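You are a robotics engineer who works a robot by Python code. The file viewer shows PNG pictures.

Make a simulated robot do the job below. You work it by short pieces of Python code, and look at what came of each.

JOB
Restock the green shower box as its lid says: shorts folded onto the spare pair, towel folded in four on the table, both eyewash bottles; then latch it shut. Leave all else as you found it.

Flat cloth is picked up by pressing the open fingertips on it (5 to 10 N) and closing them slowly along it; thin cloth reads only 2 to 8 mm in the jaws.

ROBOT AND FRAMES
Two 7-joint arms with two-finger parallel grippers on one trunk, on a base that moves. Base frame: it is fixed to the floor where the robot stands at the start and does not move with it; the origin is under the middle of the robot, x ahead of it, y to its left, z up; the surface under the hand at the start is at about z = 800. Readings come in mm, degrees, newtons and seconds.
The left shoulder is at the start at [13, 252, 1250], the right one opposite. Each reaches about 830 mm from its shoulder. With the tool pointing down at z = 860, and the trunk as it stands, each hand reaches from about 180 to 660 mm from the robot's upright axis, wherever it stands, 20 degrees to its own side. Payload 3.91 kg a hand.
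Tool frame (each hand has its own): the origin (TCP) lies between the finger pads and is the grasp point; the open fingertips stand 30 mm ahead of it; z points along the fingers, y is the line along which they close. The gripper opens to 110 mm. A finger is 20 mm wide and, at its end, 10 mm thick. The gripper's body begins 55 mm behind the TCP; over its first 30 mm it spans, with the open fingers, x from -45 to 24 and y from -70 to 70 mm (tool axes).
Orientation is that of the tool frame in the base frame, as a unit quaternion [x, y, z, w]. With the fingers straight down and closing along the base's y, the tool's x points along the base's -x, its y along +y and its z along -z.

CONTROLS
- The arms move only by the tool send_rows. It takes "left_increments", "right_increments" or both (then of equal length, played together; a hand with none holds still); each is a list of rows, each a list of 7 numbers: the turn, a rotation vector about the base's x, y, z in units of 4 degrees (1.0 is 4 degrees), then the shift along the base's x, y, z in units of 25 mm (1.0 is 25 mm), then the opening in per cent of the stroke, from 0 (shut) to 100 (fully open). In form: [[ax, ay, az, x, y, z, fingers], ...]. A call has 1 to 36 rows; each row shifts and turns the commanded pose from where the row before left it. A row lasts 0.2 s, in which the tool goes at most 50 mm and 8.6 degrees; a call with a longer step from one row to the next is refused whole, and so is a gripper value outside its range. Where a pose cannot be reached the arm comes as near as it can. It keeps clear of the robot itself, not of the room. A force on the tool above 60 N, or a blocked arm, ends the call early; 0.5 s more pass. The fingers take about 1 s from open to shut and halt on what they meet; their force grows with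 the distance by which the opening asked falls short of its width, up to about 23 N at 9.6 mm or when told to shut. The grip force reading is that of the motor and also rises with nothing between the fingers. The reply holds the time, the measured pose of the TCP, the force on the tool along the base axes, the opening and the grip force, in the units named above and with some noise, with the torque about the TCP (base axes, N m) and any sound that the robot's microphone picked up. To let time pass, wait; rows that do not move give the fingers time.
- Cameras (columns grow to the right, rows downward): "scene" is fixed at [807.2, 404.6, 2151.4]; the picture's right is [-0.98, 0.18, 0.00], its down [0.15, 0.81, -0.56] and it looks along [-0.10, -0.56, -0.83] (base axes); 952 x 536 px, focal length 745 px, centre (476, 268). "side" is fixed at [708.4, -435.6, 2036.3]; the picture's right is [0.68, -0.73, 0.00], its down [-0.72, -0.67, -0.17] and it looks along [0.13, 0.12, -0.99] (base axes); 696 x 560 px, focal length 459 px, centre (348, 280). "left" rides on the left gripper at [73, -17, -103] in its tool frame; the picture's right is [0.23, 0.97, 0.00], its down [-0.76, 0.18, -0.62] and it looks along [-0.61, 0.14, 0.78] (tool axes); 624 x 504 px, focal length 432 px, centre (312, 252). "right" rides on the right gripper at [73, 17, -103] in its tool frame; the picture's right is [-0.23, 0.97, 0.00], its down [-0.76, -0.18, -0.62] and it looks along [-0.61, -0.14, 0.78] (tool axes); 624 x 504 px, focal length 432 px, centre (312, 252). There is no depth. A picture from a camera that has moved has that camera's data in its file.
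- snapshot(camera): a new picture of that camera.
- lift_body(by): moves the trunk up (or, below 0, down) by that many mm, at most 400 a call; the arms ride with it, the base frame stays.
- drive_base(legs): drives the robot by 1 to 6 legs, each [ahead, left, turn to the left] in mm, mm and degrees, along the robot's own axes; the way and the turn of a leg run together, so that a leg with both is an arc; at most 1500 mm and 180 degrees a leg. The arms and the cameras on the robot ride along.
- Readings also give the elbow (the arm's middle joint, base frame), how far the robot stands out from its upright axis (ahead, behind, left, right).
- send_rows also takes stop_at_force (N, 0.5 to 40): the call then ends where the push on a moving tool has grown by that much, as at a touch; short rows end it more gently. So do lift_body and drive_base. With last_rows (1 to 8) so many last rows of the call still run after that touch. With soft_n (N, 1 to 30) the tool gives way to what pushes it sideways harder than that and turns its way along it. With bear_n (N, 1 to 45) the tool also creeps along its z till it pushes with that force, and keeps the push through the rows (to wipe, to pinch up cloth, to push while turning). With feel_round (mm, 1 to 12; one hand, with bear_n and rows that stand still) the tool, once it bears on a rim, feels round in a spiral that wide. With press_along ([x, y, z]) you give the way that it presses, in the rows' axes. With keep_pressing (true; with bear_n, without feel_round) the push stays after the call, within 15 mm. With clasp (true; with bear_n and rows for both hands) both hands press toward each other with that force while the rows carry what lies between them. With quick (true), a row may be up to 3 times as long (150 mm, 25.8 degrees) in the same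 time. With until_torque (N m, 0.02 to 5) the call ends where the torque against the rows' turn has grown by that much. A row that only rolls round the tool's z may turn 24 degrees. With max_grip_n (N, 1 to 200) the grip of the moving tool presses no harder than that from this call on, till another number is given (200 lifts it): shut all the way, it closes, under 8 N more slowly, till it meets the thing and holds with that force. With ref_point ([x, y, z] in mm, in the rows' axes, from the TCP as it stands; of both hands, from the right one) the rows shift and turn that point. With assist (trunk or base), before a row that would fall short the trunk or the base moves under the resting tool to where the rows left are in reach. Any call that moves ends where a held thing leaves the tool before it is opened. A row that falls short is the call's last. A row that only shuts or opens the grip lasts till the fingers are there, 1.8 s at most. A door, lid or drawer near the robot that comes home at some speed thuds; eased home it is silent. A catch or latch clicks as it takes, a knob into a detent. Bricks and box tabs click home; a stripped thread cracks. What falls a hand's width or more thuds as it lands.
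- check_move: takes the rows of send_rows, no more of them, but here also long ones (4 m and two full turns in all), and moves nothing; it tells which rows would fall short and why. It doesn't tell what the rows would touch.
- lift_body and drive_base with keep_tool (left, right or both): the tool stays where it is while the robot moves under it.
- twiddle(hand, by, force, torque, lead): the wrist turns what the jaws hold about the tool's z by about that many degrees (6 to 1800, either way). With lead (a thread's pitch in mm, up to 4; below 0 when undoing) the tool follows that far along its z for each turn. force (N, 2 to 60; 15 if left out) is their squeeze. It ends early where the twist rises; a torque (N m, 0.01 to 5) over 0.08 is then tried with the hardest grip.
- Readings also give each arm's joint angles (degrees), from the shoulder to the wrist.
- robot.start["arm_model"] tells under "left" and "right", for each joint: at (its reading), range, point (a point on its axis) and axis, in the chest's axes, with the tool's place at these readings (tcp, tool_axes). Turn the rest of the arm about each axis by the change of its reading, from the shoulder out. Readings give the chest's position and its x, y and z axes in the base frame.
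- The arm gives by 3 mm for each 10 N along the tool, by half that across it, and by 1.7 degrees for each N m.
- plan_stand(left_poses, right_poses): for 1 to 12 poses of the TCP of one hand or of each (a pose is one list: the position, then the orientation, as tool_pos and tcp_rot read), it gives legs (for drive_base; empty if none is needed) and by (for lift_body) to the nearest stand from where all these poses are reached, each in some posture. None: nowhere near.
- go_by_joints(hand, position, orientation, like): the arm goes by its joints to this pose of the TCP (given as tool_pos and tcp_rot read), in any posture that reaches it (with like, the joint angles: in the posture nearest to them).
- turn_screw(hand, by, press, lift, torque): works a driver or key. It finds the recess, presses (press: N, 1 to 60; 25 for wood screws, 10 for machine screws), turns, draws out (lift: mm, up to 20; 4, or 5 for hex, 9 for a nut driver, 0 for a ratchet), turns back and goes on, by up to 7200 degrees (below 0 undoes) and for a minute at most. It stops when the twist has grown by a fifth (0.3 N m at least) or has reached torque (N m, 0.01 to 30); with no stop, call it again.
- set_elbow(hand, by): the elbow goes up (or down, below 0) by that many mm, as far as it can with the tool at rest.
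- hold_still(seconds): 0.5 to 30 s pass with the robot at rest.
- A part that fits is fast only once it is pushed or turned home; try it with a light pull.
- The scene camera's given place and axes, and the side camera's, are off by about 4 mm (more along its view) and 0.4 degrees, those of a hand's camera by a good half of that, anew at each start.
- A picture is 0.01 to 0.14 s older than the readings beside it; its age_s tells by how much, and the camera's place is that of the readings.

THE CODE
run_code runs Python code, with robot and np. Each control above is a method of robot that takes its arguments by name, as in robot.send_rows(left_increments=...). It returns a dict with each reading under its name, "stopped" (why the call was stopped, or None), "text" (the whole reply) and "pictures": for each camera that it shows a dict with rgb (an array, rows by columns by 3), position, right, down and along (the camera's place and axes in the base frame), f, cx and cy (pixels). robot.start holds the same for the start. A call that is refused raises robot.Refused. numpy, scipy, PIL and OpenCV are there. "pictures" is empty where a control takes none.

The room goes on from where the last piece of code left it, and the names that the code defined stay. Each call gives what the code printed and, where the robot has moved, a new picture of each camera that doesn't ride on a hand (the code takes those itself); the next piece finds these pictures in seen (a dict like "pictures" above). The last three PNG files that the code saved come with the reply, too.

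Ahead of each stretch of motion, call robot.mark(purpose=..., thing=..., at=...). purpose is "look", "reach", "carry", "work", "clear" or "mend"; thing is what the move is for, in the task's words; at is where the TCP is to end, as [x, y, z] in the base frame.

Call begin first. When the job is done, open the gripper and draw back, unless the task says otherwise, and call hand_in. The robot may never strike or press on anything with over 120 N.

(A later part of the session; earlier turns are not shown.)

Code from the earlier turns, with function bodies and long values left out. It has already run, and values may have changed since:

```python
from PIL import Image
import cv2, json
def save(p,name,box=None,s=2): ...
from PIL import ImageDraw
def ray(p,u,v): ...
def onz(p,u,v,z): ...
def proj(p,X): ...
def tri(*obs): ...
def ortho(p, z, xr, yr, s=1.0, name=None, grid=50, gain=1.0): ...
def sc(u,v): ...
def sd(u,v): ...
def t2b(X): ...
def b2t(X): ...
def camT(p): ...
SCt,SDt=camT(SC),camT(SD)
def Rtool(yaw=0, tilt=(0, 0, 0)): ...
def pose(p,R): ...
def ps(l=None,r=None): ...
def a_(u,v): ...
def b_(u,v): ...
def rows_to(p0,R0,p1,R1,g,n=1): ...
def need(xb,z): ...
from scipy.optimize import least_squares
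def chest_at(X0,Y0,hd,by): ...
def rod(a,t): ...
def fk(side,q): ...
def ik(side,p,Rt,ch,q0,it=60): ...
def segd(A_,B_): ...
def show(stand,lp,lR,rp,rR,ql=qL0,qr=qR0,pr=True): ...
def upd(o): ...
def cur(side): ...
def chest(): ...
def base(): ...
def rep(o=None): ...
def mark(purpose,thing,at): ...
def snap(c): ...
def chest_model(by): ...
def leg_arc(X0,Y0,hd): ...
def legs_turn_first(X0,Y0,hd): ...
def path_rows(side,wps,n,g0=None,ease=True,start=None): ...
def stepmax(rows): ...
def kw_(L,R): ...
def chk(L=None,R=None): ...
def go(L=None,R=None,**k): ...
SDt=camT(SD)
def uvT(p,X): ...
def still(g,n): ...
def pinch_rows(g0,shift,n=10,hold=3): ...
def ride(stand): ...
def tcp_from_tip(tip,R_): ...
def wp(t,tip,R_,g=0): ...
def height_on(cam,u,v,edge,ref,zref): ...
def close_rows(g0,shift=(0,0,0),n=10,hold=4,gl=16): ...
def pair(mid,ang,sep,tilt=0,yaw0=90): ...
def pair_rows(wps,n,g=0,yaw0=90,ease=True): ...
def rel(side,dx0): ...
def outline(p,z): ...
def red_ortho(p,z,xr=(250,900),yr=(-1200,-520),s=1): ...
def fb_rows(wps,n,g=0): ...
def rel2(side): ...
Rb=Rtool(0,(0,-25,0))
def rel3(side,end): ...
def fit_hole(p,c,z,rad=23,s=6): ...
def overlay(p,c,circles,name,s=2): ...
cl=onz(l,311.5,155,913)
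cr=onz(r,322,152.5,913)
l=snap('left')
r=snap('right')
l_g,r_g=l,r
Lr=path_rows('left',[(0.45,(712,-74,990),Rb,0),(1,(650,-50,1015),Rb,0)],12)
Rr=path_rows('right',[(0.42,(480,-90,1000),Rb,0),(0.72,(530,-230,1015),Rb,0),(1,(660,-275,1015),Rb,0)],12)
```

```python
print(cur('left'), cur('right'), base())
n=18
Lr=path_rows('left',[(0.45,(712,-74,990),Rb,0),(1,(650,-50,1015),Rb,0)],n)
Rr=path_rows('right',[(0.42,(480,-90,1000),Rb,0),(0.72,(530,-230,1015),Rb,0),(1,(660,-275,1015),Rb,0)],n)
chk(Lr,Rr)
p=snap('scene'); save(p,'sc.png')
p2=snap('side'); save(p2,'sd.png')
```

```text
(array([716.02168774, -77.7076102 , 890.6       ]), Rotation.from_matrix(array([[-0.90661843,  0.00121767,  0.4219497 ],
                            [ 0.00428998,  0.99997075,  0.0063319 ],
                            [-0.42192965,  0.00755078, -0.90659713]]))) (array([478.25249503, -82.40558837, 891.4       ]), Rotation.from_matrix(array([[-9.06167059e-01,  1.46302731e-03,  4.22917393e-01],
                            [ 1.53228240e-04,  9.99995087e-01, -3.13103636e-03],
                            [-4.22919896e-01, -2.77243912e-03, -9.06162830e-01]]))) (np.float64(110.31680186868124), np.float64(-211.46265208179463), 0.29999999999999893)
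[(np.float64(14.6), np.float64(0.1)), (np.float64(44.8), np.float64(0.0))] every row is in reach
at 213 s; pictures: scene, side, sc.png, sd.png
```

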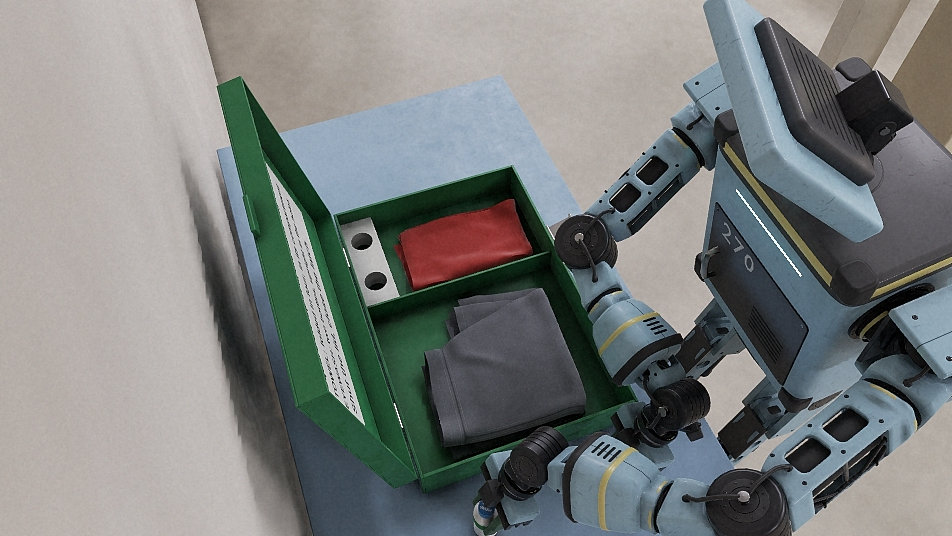

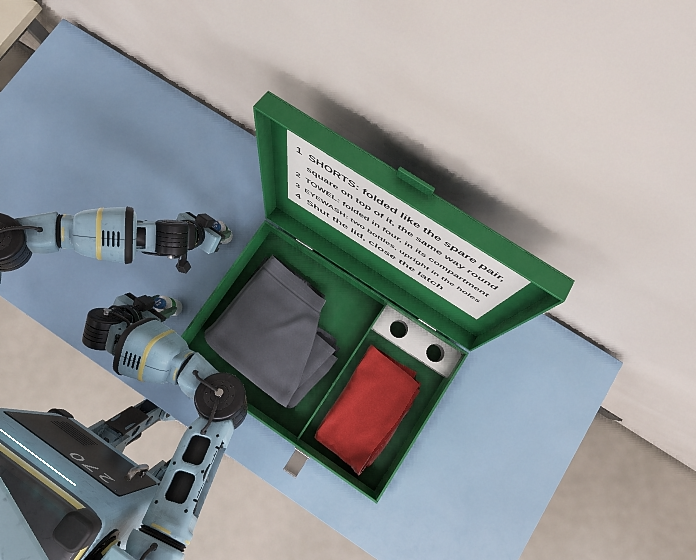

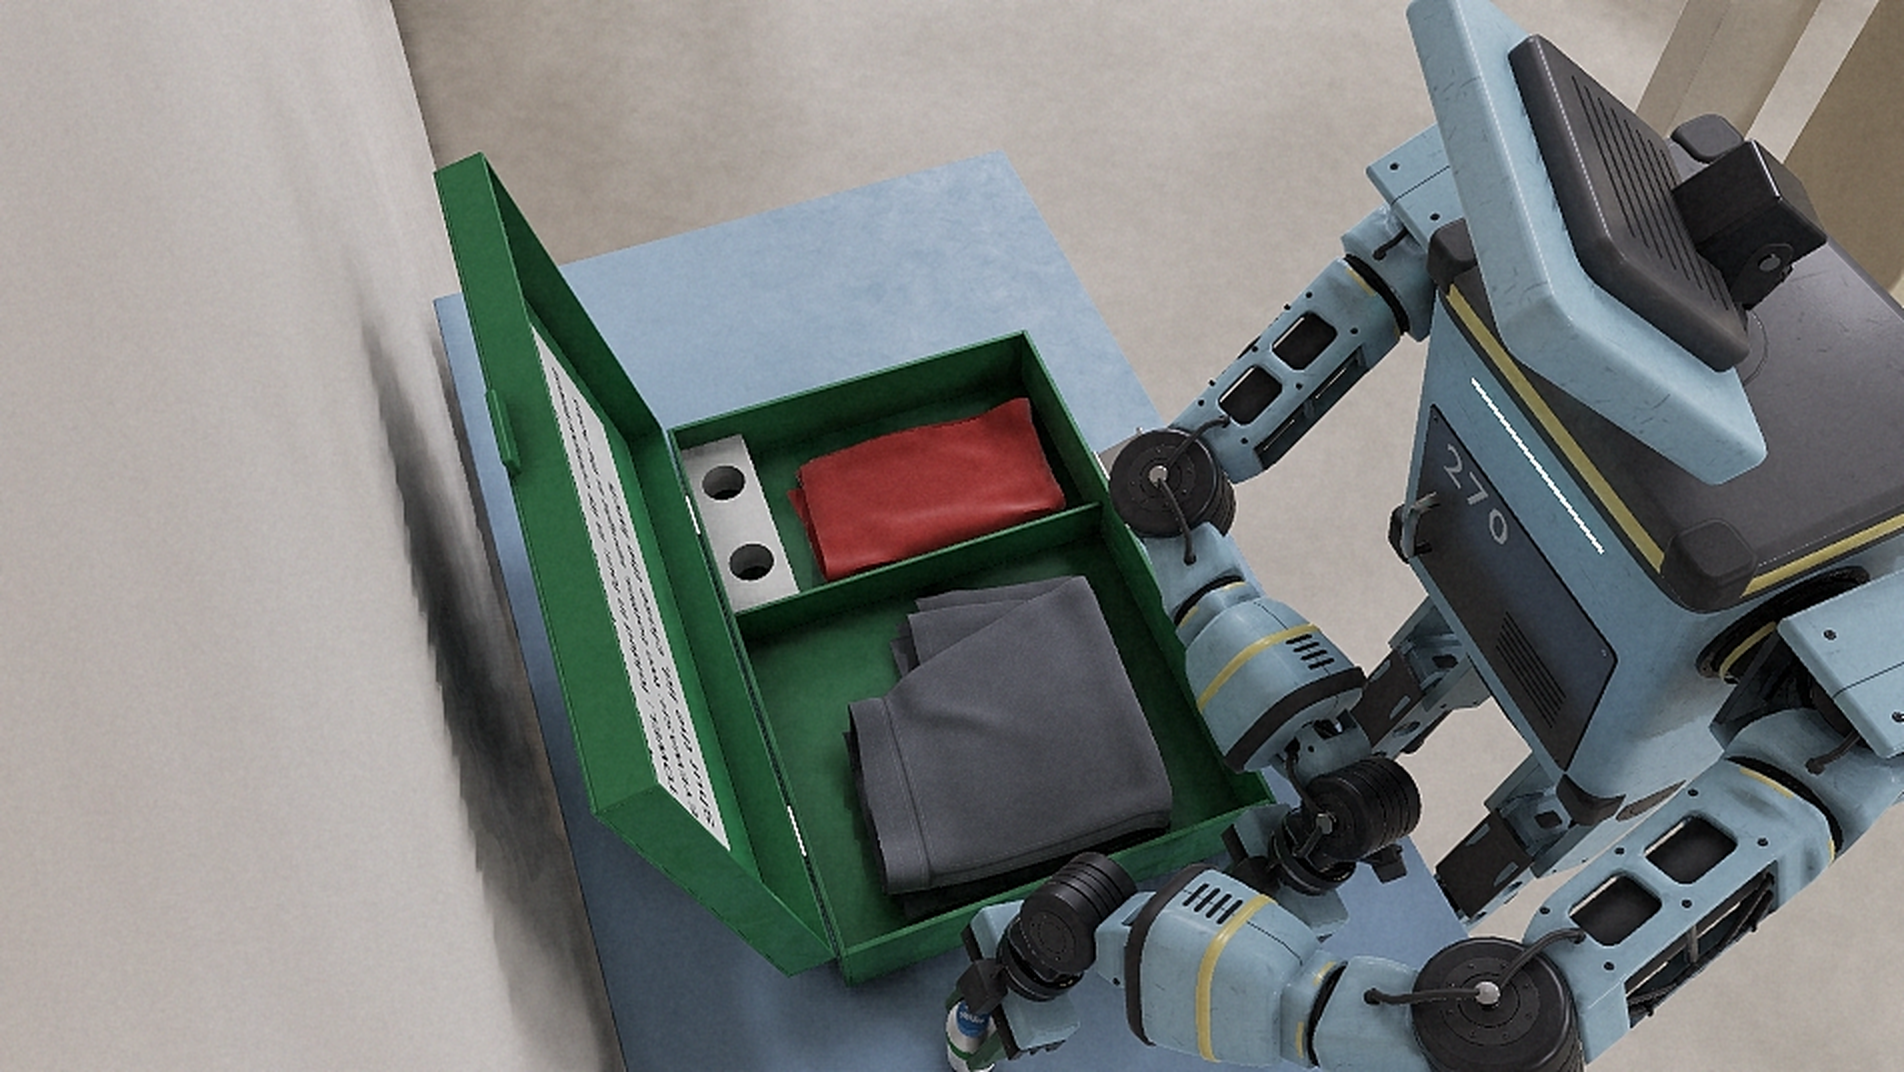

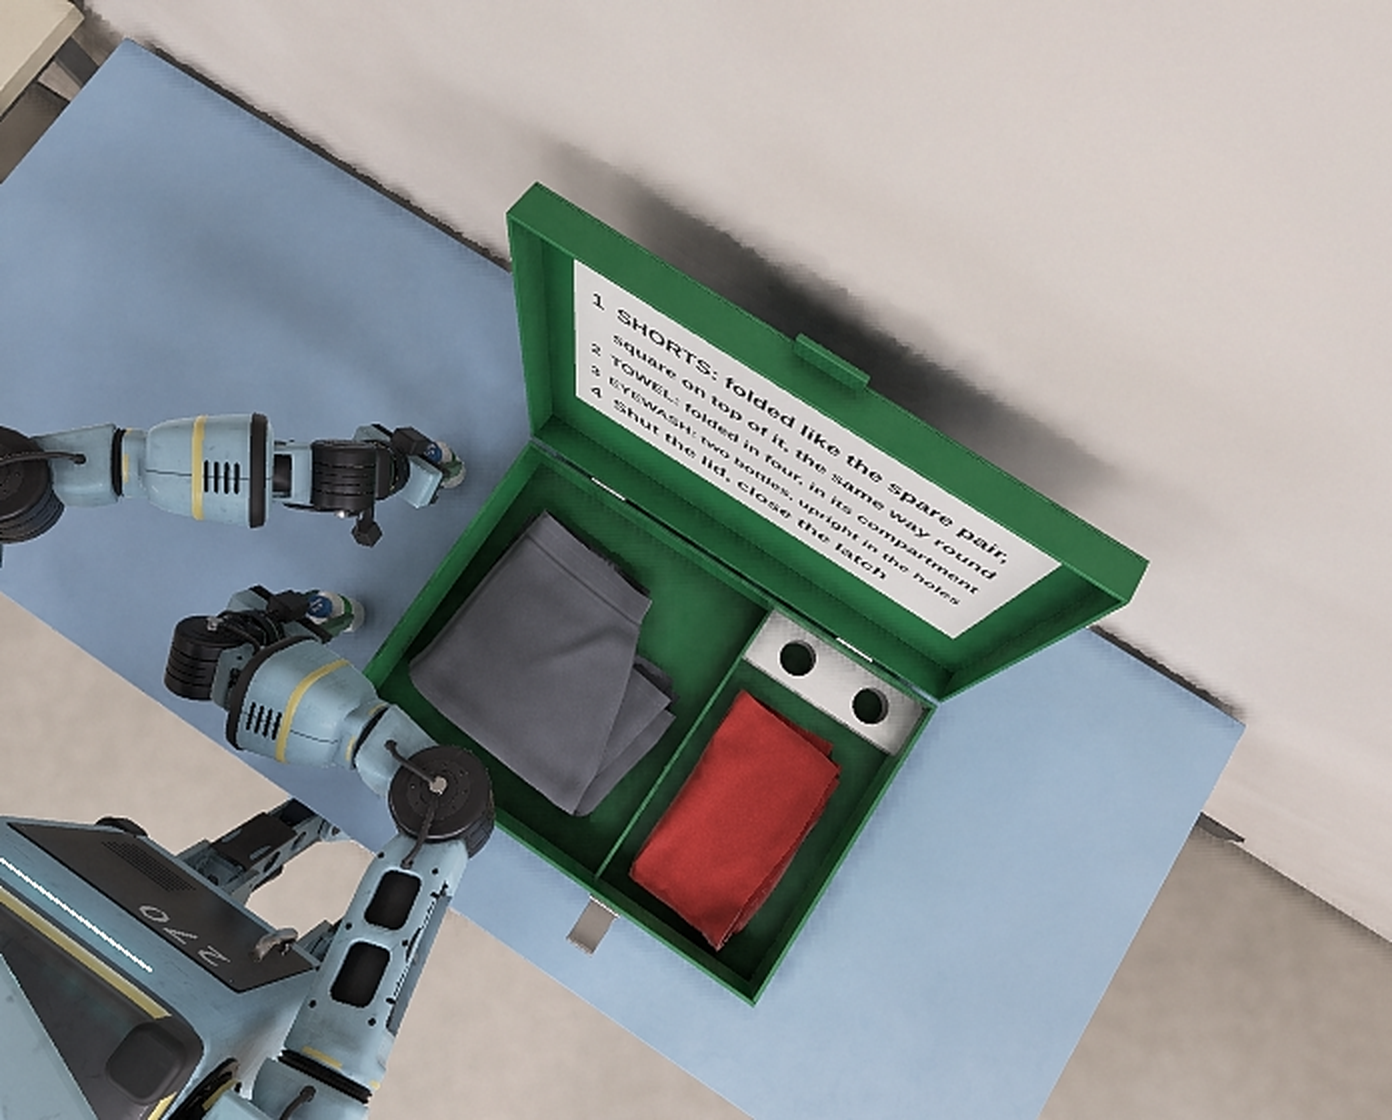

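```python
mark('carry','eyewash bottles',(762,-726,897))
o=go(Lr,Rr)
pl=snap('left');pr=snap('right');save(pl,'l.png',s=1.5);save(pr,'r.png',s=1.5)
```

```text
t 216.7 stopped: None base [ 110.2 -211.4    0.3] trunk [-499.0, 15.0]
  left [ 649.9  -50.3 1015.5] z [ 0.42 -0.   -0.91] y [ 0.  1. -0.] F [-0.5  0.8 -1.3] w 42.6 gf 22.5 q [ 106.   35. -107.  101. -113.   66. -107.] el [ 417.  207. 1265.]
  right [ 660.3 -275.5 1014.9] z [ 0.42 -0.   -0.91] y [-0.  1. -0.] F [-0.5 -0.2 -1.3] w 42.3 gf 22.9 q [ 87.  21. -82.  91.  54. -85.  70.] el [ 445. -553. 1175.]
  >> ["left joints allow a turn about the tool's z of: [70.0, -320.0]", "right joints allow a turn about the tool's z of: [150.0, -250.0]", 'stops so far: 1']
at 217 s; pictures: scene, side, l.png, r.png
```

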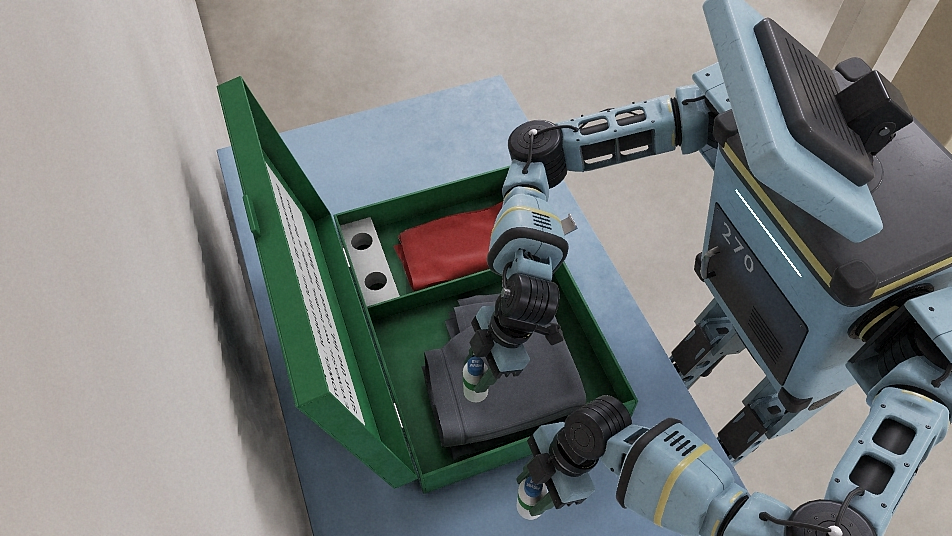

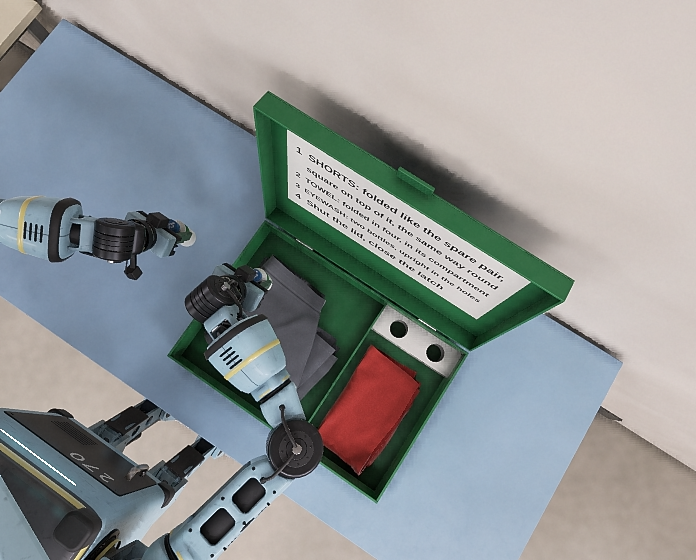

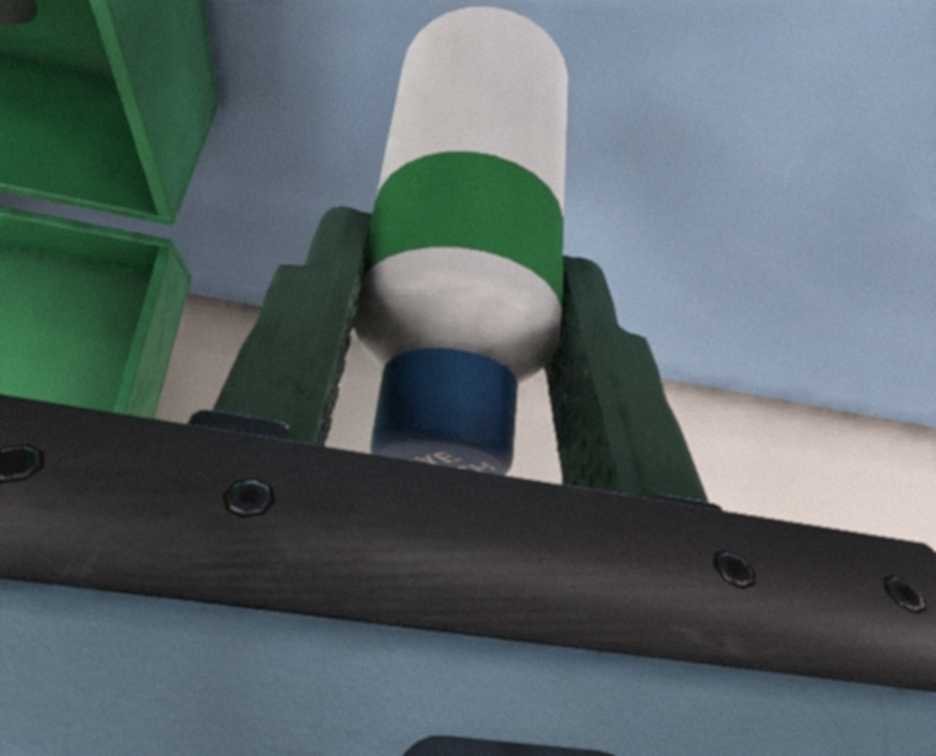

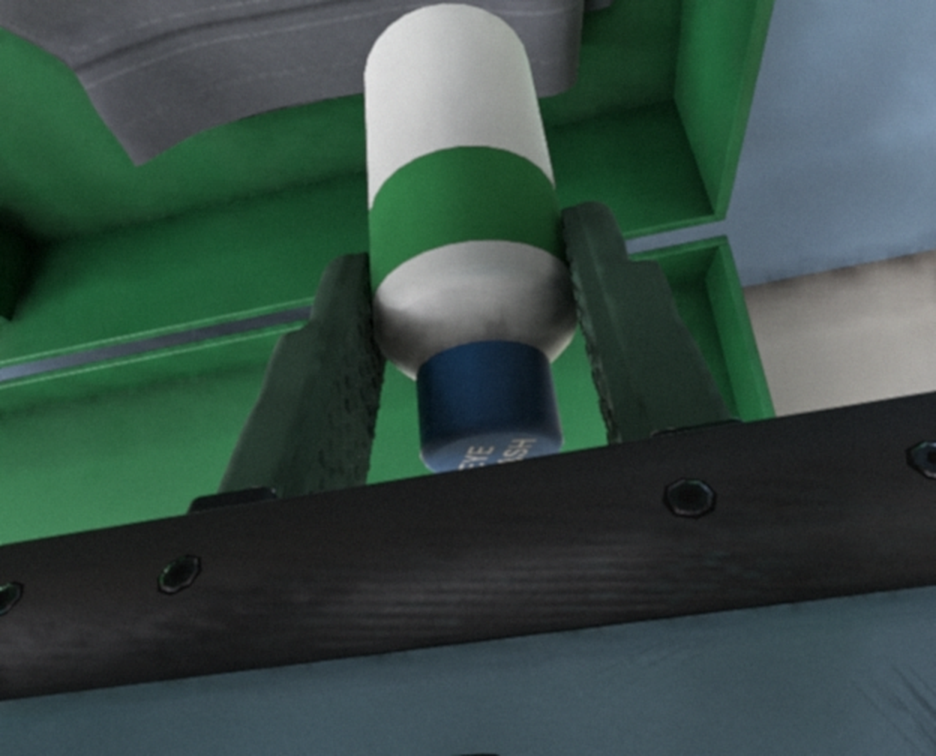

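```python
o=rep(robot.drive_base(legs=[leg_arc(142,-660,0)]))
pl=snap('left');pr=snap('right');save(pl,'l.png',s=1.5);save(pr,'r.png',s=1.5)
```

```text
t 221.3 stopped: None base [ 142.2 -667.3    0. ] trunk [-499.0, 15.0]
  left [ 683.5 -507.  1015.2] z [ 0.42 -0.   -0.91] y [ 0.01  1.   -0.  ] F [-0.4  1.  -1.4] w 42.6 gf 22.8 q [ 106.   35. -107.  101. -113.   66. -107.] el [ 451. -250. 1265.]
  right [ 692.5 -732.6 1014.4] z [ 0.42 -0.   -0.91] y [ 0.  1. -0.] F [-0.5  0.1 -1.3] w 42.3 gf 23.3 q [ 87.  21. -82.  91.  54. -85.  70.] el [  477. -1010.  1175.]
  >> ['stops so far: 1']
at 221 s; pictures: scene, side, l.png, r.png
```

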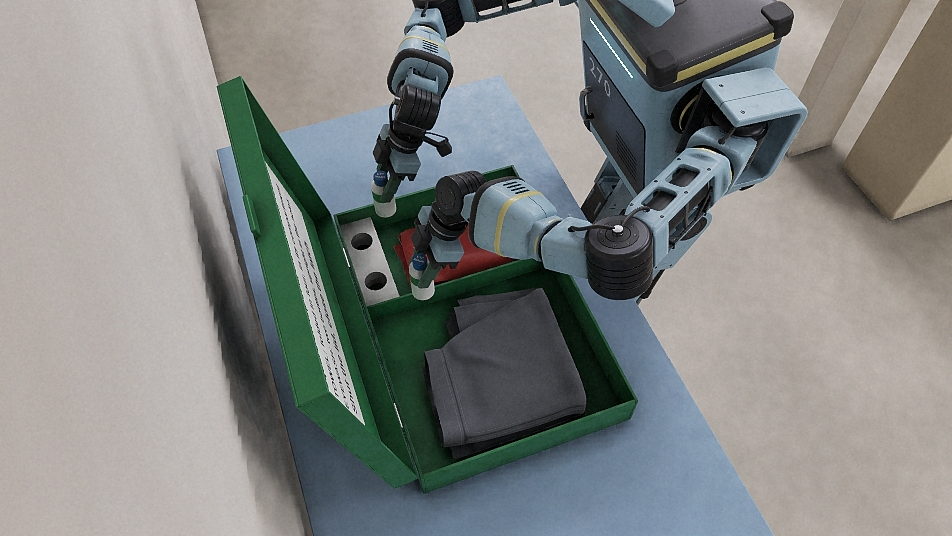

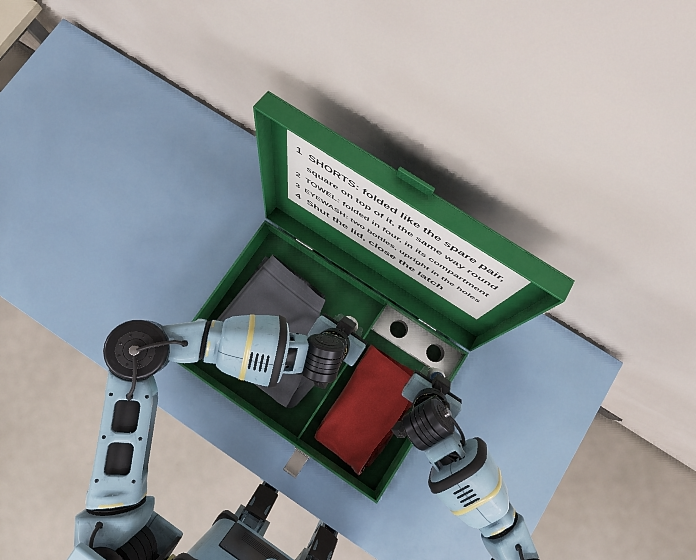

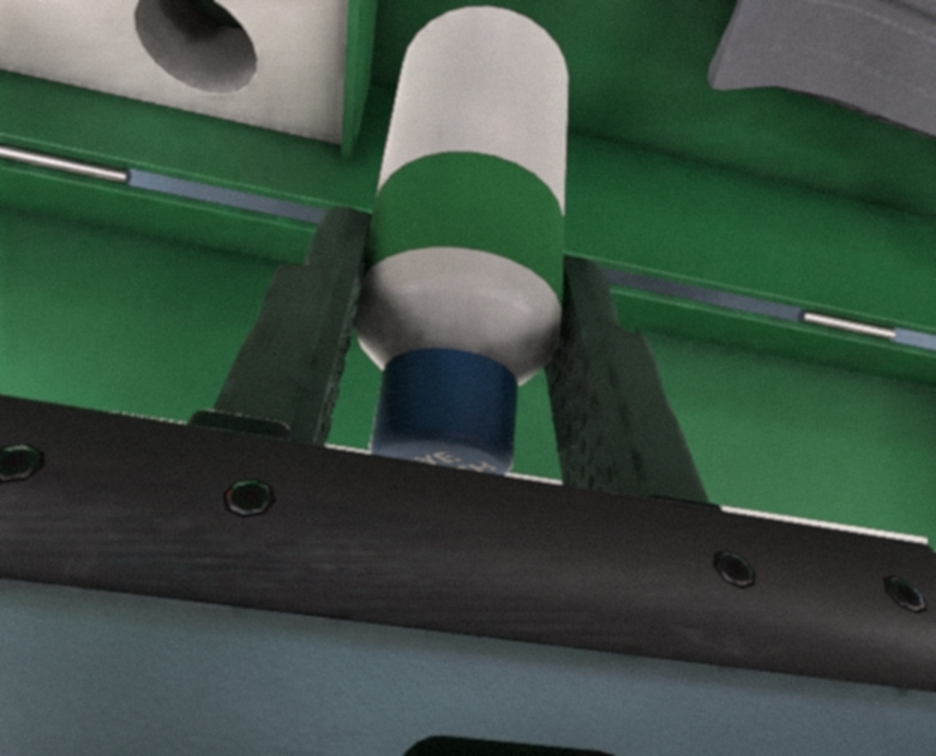

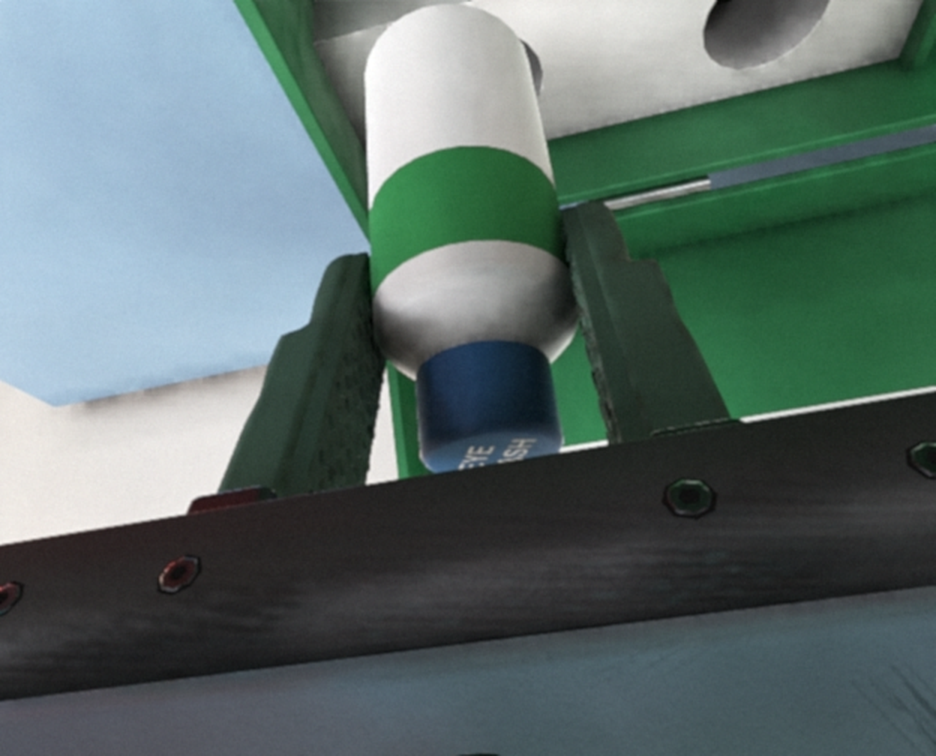

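```python
im=Image.new('RGB',(1500,1000))
a=ortho(pl,853,(700,830),(-800,-540),3.8,None,10*5);b=ortho(pr,853,(700,830),(-800,-540),3.8,None,50)
im=Image.new('RGB',(a.width,a.height*2));im.paste(a,(0,0));im.paste(b,(0,a.height));im.save('o.png')
print(fit_hole(pl,(767,-616),853),fit_hole(pr,(767,-616),853))
save(pl,'l.png',(200,0,420,330),4);save(pr,'r.png',(200,0,420,330),4)
print(pl['position'],pr['position'])
```

```text
(array([ 765.65777946, -618.35543228,  853.        ]), np.float64(46.27387364524586)) (array([ 767.37656776, -616.28261241,  853.        ]), np.float64(45.323777412915796))
[ 573.38712989 -523.94134145 1079.        ] [ 583.95109904 -714.82482045 1076.9       ]
at 221 s; pictures: o.png, l.png, r.png
```

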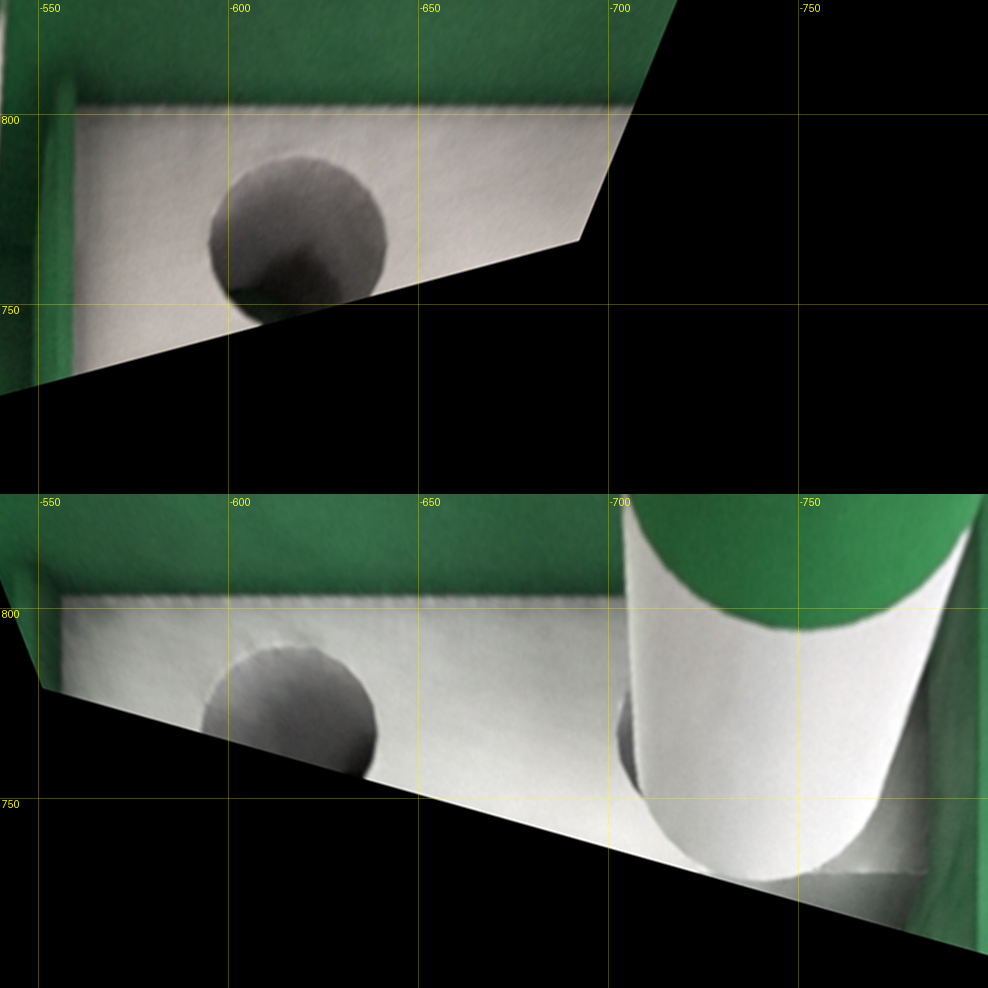

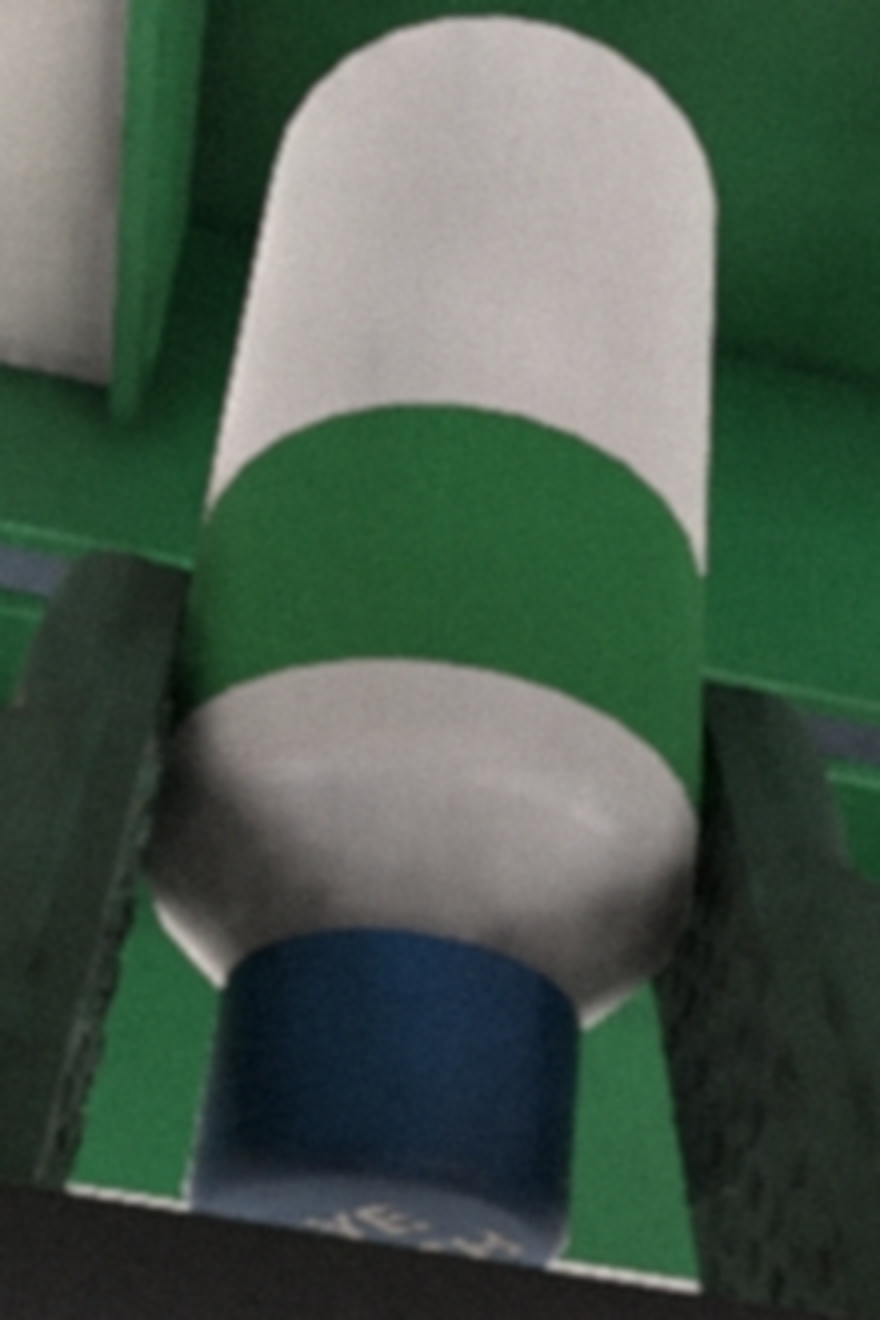

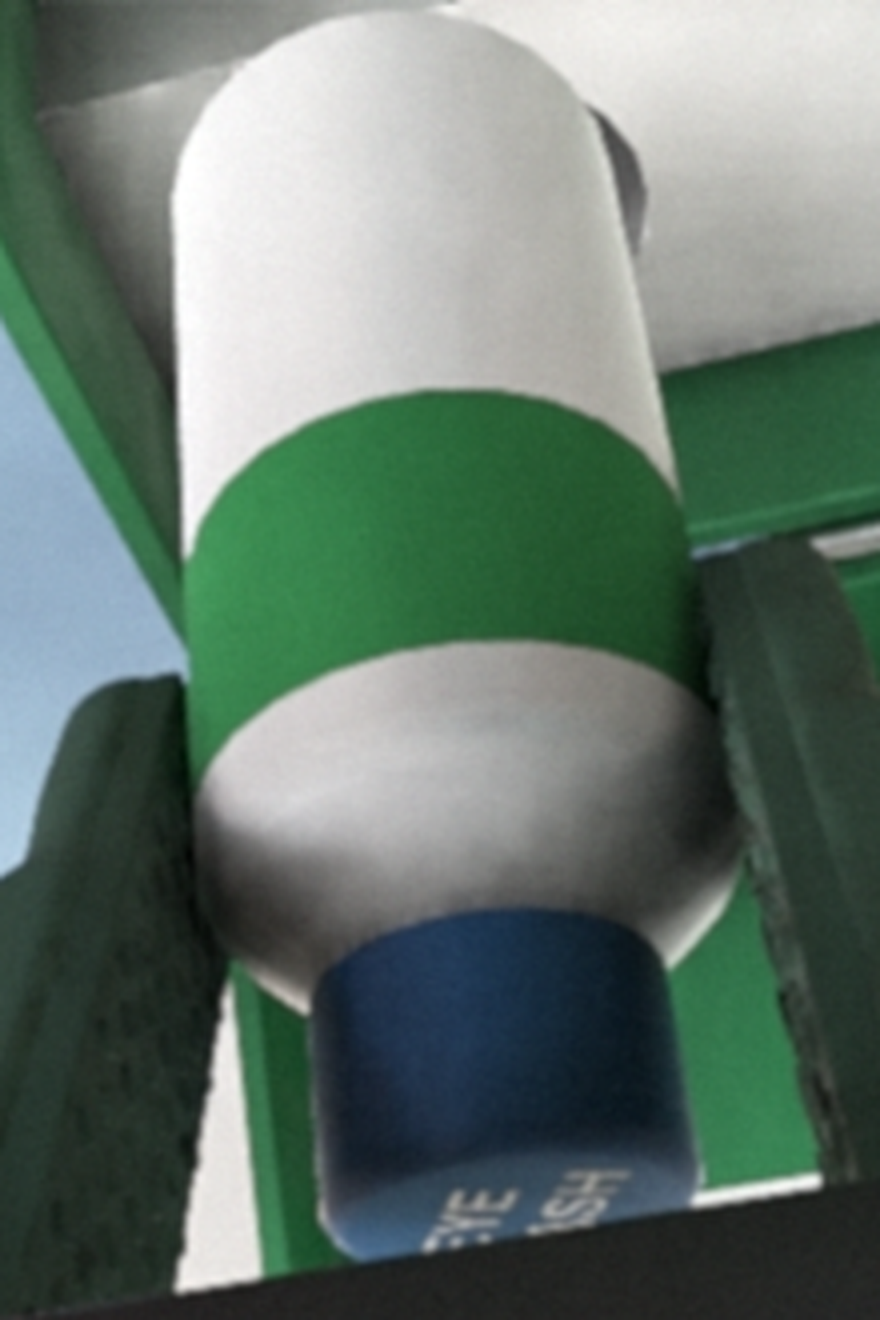

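```python
def edge_fit(p,z,c,rad,angs,sign=-1,ch=None,s=8,fix=None,w=6):
    xr=(c[0]-38,c[0]+38);yr=(c[1]-38,c[1]+38)
    I=np.array(ortho(p,z,xr,yr,s,None,0)).astype(float)
    im=I.mean(-1) if ch is None else I@np.array(ch)
    im=cv2.GaussianBlur(im,(0,0),1.5).astype(np.float32)
    cen=np.array([38*s,38*s],float)
    for it in range(3):
        P=[]
        for a in np.radians(angs):  # 0 = toward the robot (-X)
            rs=np.arange(rad-w,rad+w,0.05)*s;pp=cen+np.outer(rs,[np.cos(a),np.sin(a)])
            v=cv2.remap(im,pp[:,1:2].astype(np.float32),pp[:,0:1].astype(np.float32),cv2.INTER_LINEAR)[:,0]
            g=sign*np.gradient(np.convolve(v,np.ones(9)/9,'same'));g[:8]=0;g[-8:]=0;P.append(pp[g.argmax()])
        P=np.array(P)
        if fix: o=least_squares(lambda x:np.linalg.norm(P-x[:2],axis=1)-fix*s,cen,loss='cauchy',f_scale=0.3*s);r=fix
        else: o=least_squares(lambda x:np.linalg.norm(P-x[:2],axis=1)-x[2],[*cen,rad*s],loss='cauchy',f_scale=0.3*s);r=o.x[2]/s
        cen=o.x[:2]
    J=Image.fromarray(I.astype(np.uint8));d=ImageDraw.Draw(J)
    d.ellipse([cen[1]-r*s,cen[0]-r*s,cen[1]+r*s,cen[0]+r*s],outline=(255,0,0))
    return np.array([xr[1]-cen[0]/s,yr[1]-cen[1]/s,z]),2*r,J
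W=Image.new('RGB',(1220,1220))
for i,(sd,p) in enumerate((('left',pl),('right',pr))):
    t,_=cur(sd)
    for dz in (84,88,92):
        c,D,J=edge_fit(p,t[2]-dz,(t[0]+6,t[1]),21.7,np.linspace(-75,75,40))
        print(sd,'foot',dz,(c-t).round(1),round(D,1))
        if dz==88: W.paste(J,(610*i,0))
    for dz in (32,36,40,44):
        c,D,J=edge_fit(p,t[2]-dz,(t[0]+6,t[1]),21.7,np.linspace(-70,70,40),sign=1,ch=[1,0,0],w=9)
        print(sd,'band',dz,(c-t).round(1),round(D,1))
        if dz==40: W.paste(J,(610*i,610))
W.save('o.png')
for nm,a,b in(('l',l_g,pl),('r',r_g,pr)):
    try:
        A=np.array(a['rgb'])[:330,200:420];B=b['rgb'][:330,200:420];Image.fromarray(np.hstack([A,B,(A//2+B//2)])).resize((1320,660)).save(nm+'.png')
    except Exception as e: print(e)
```

```text
left foot 84 [  7.6  -3.  -84. ] 44.2
left foot 88 [ 10.8  -2.6 -88. ] 45.4
left foot 92 [ 13.9  -2.2 -92. ] 46.6
left band 32 [  1.4  -3.5 -32. ] 41.0
left band 36 [  6.1  -2.9 -36. ] 42.7
left band 40 [ 10.7  -2.4 -40. ] 44.4
left band 44 [ 15.4  -1.8 -44. ] 46.1
right foot 84 [  8.4   2.5 -84. ] 46.3
right foot 88 [  9.4   1.2 -88. ] 43.5
right foot 92 [ 15.7   2.3 -92. ] 50.8
right band 32 [  0.2   2.4 -32. ] 40.0
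right band 36 [  4.8   1.7 -36. ] 41.7
right band 40 [  9.4   1.1 -40. ] 43.4
right band 44 [ 14.    0.4 -44. ] 45.1
at 221 s; pictures: o.png, l.png, r.png
```

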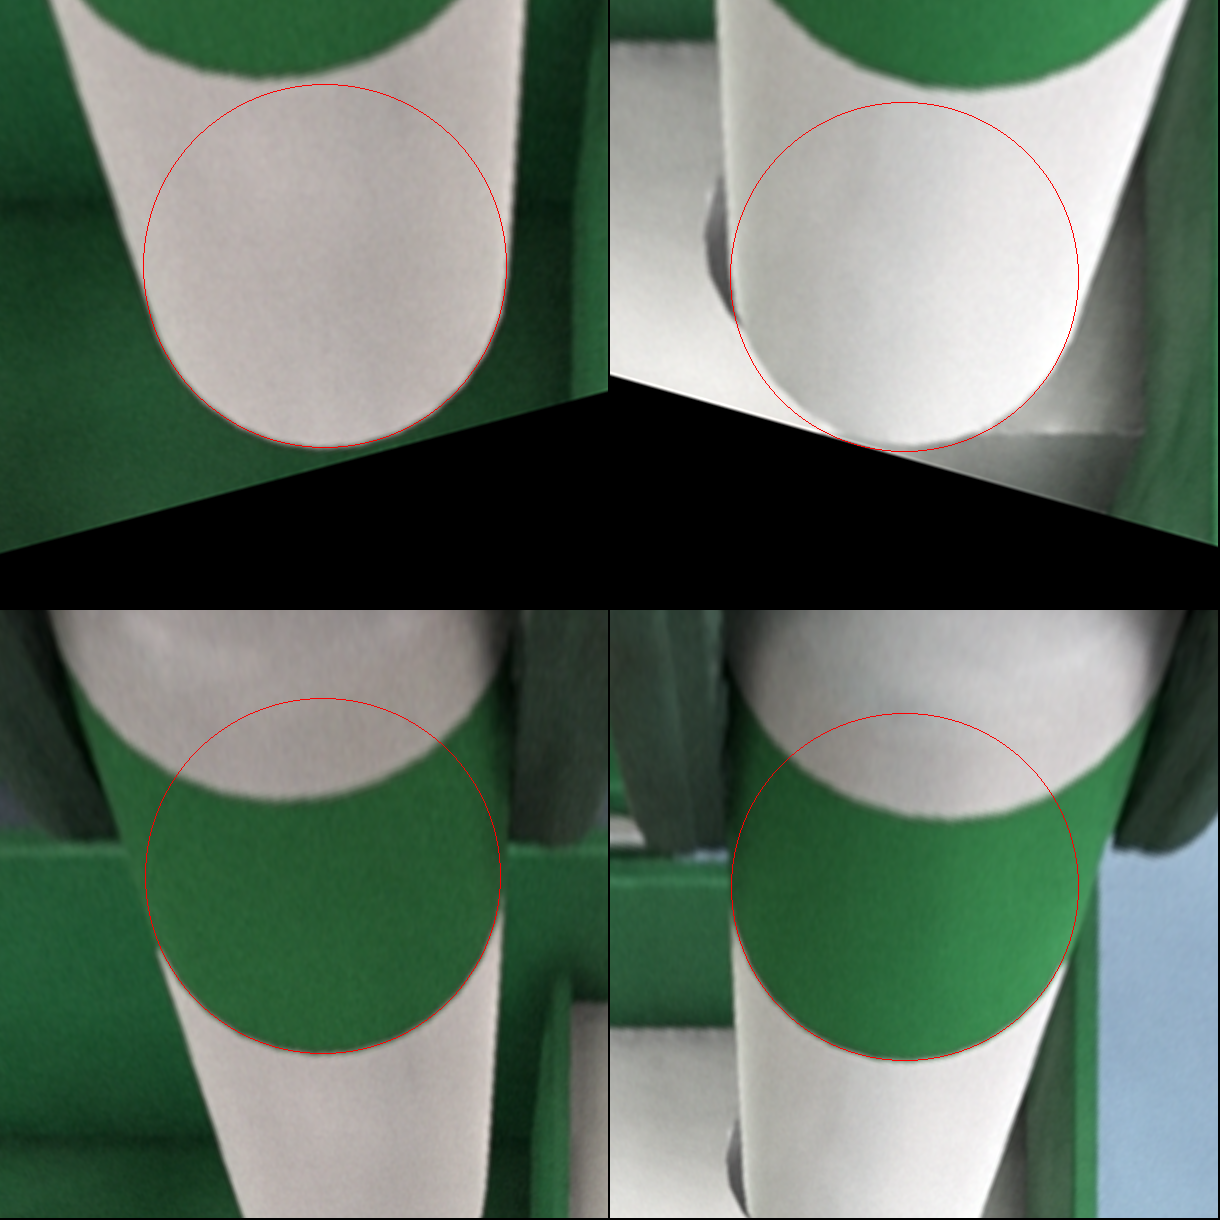

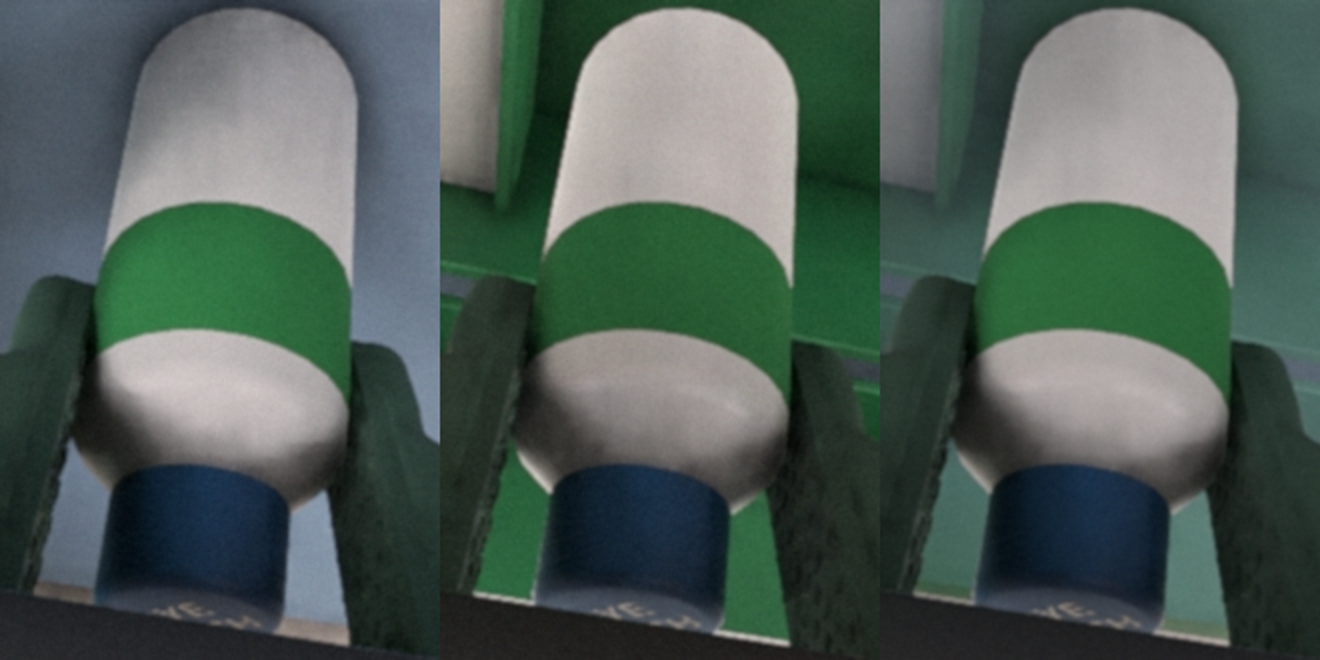

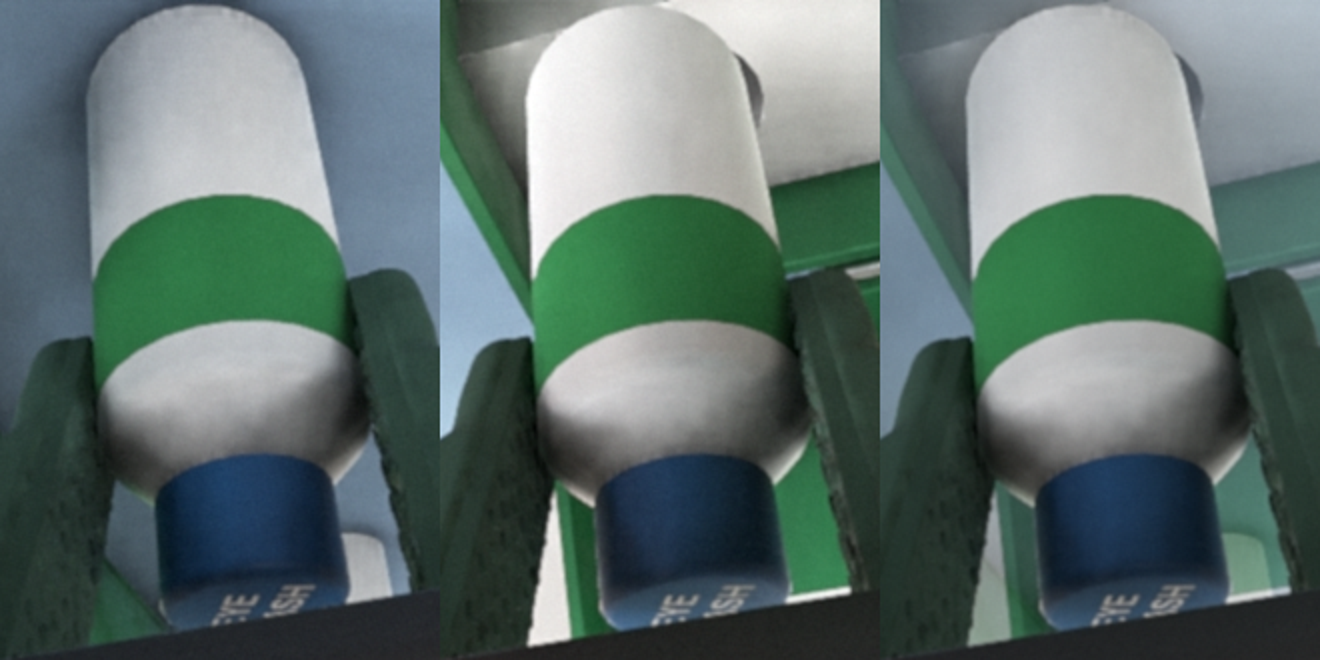

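```python
mark('carry','first eyewash bottle',(757.6,-727.3,897))
Rr=path_rows('right',[(0.6,(750,-728,985),Rb,0),(1,(757.6,-727.3,950),Rb,0)],8)
if chk(None,Rr):
    o=go(None,Rr)
    pr=snap('right');save(pr,'r.png',(160,0,460,200),4)
    p=snap('scene');save(p,'sc.png',(320,160,420,300),8)
    t,_=cur('right')
    a=ortho(pr,853,(720,820),(-790,-660),8,'o.png',10)
```

```text
[(np.float64(16.6), np.float64(0.1))] every row is in reach
t 223.3 stopped: None base [ 142.3 -667.6    0. ] trunk [-499.0, 15.0]
  left [ 683.4 -507.9 1015.4] z [ 0.42 -0.   -0.91] y [ 0.01  1.   -0.  ] F [-0.5  0.9 -1.3] w 42.6 gf 22.6 q [ 106.   35. -107.  101. -113.   66. -107.] el [ 451. -250. 1265.]
  right [ 757.2 -727.4  949.8] z [ 0.42 -0.   -0.91] y [ 0.  1. -0.] F [-0.3 -0.1 -1.4] w 42.3 gf 22.6 q [ 83.  12. -82.  68.  51. -73.  59.] el [ 479. -962. 1148.]
  >> ["right joints allow a turn about the tool's z of: [150.0, -240.0]", 'stops so far: 1']
at 223 s; pictures: scene, side, r.png, sc.png, o.png
```

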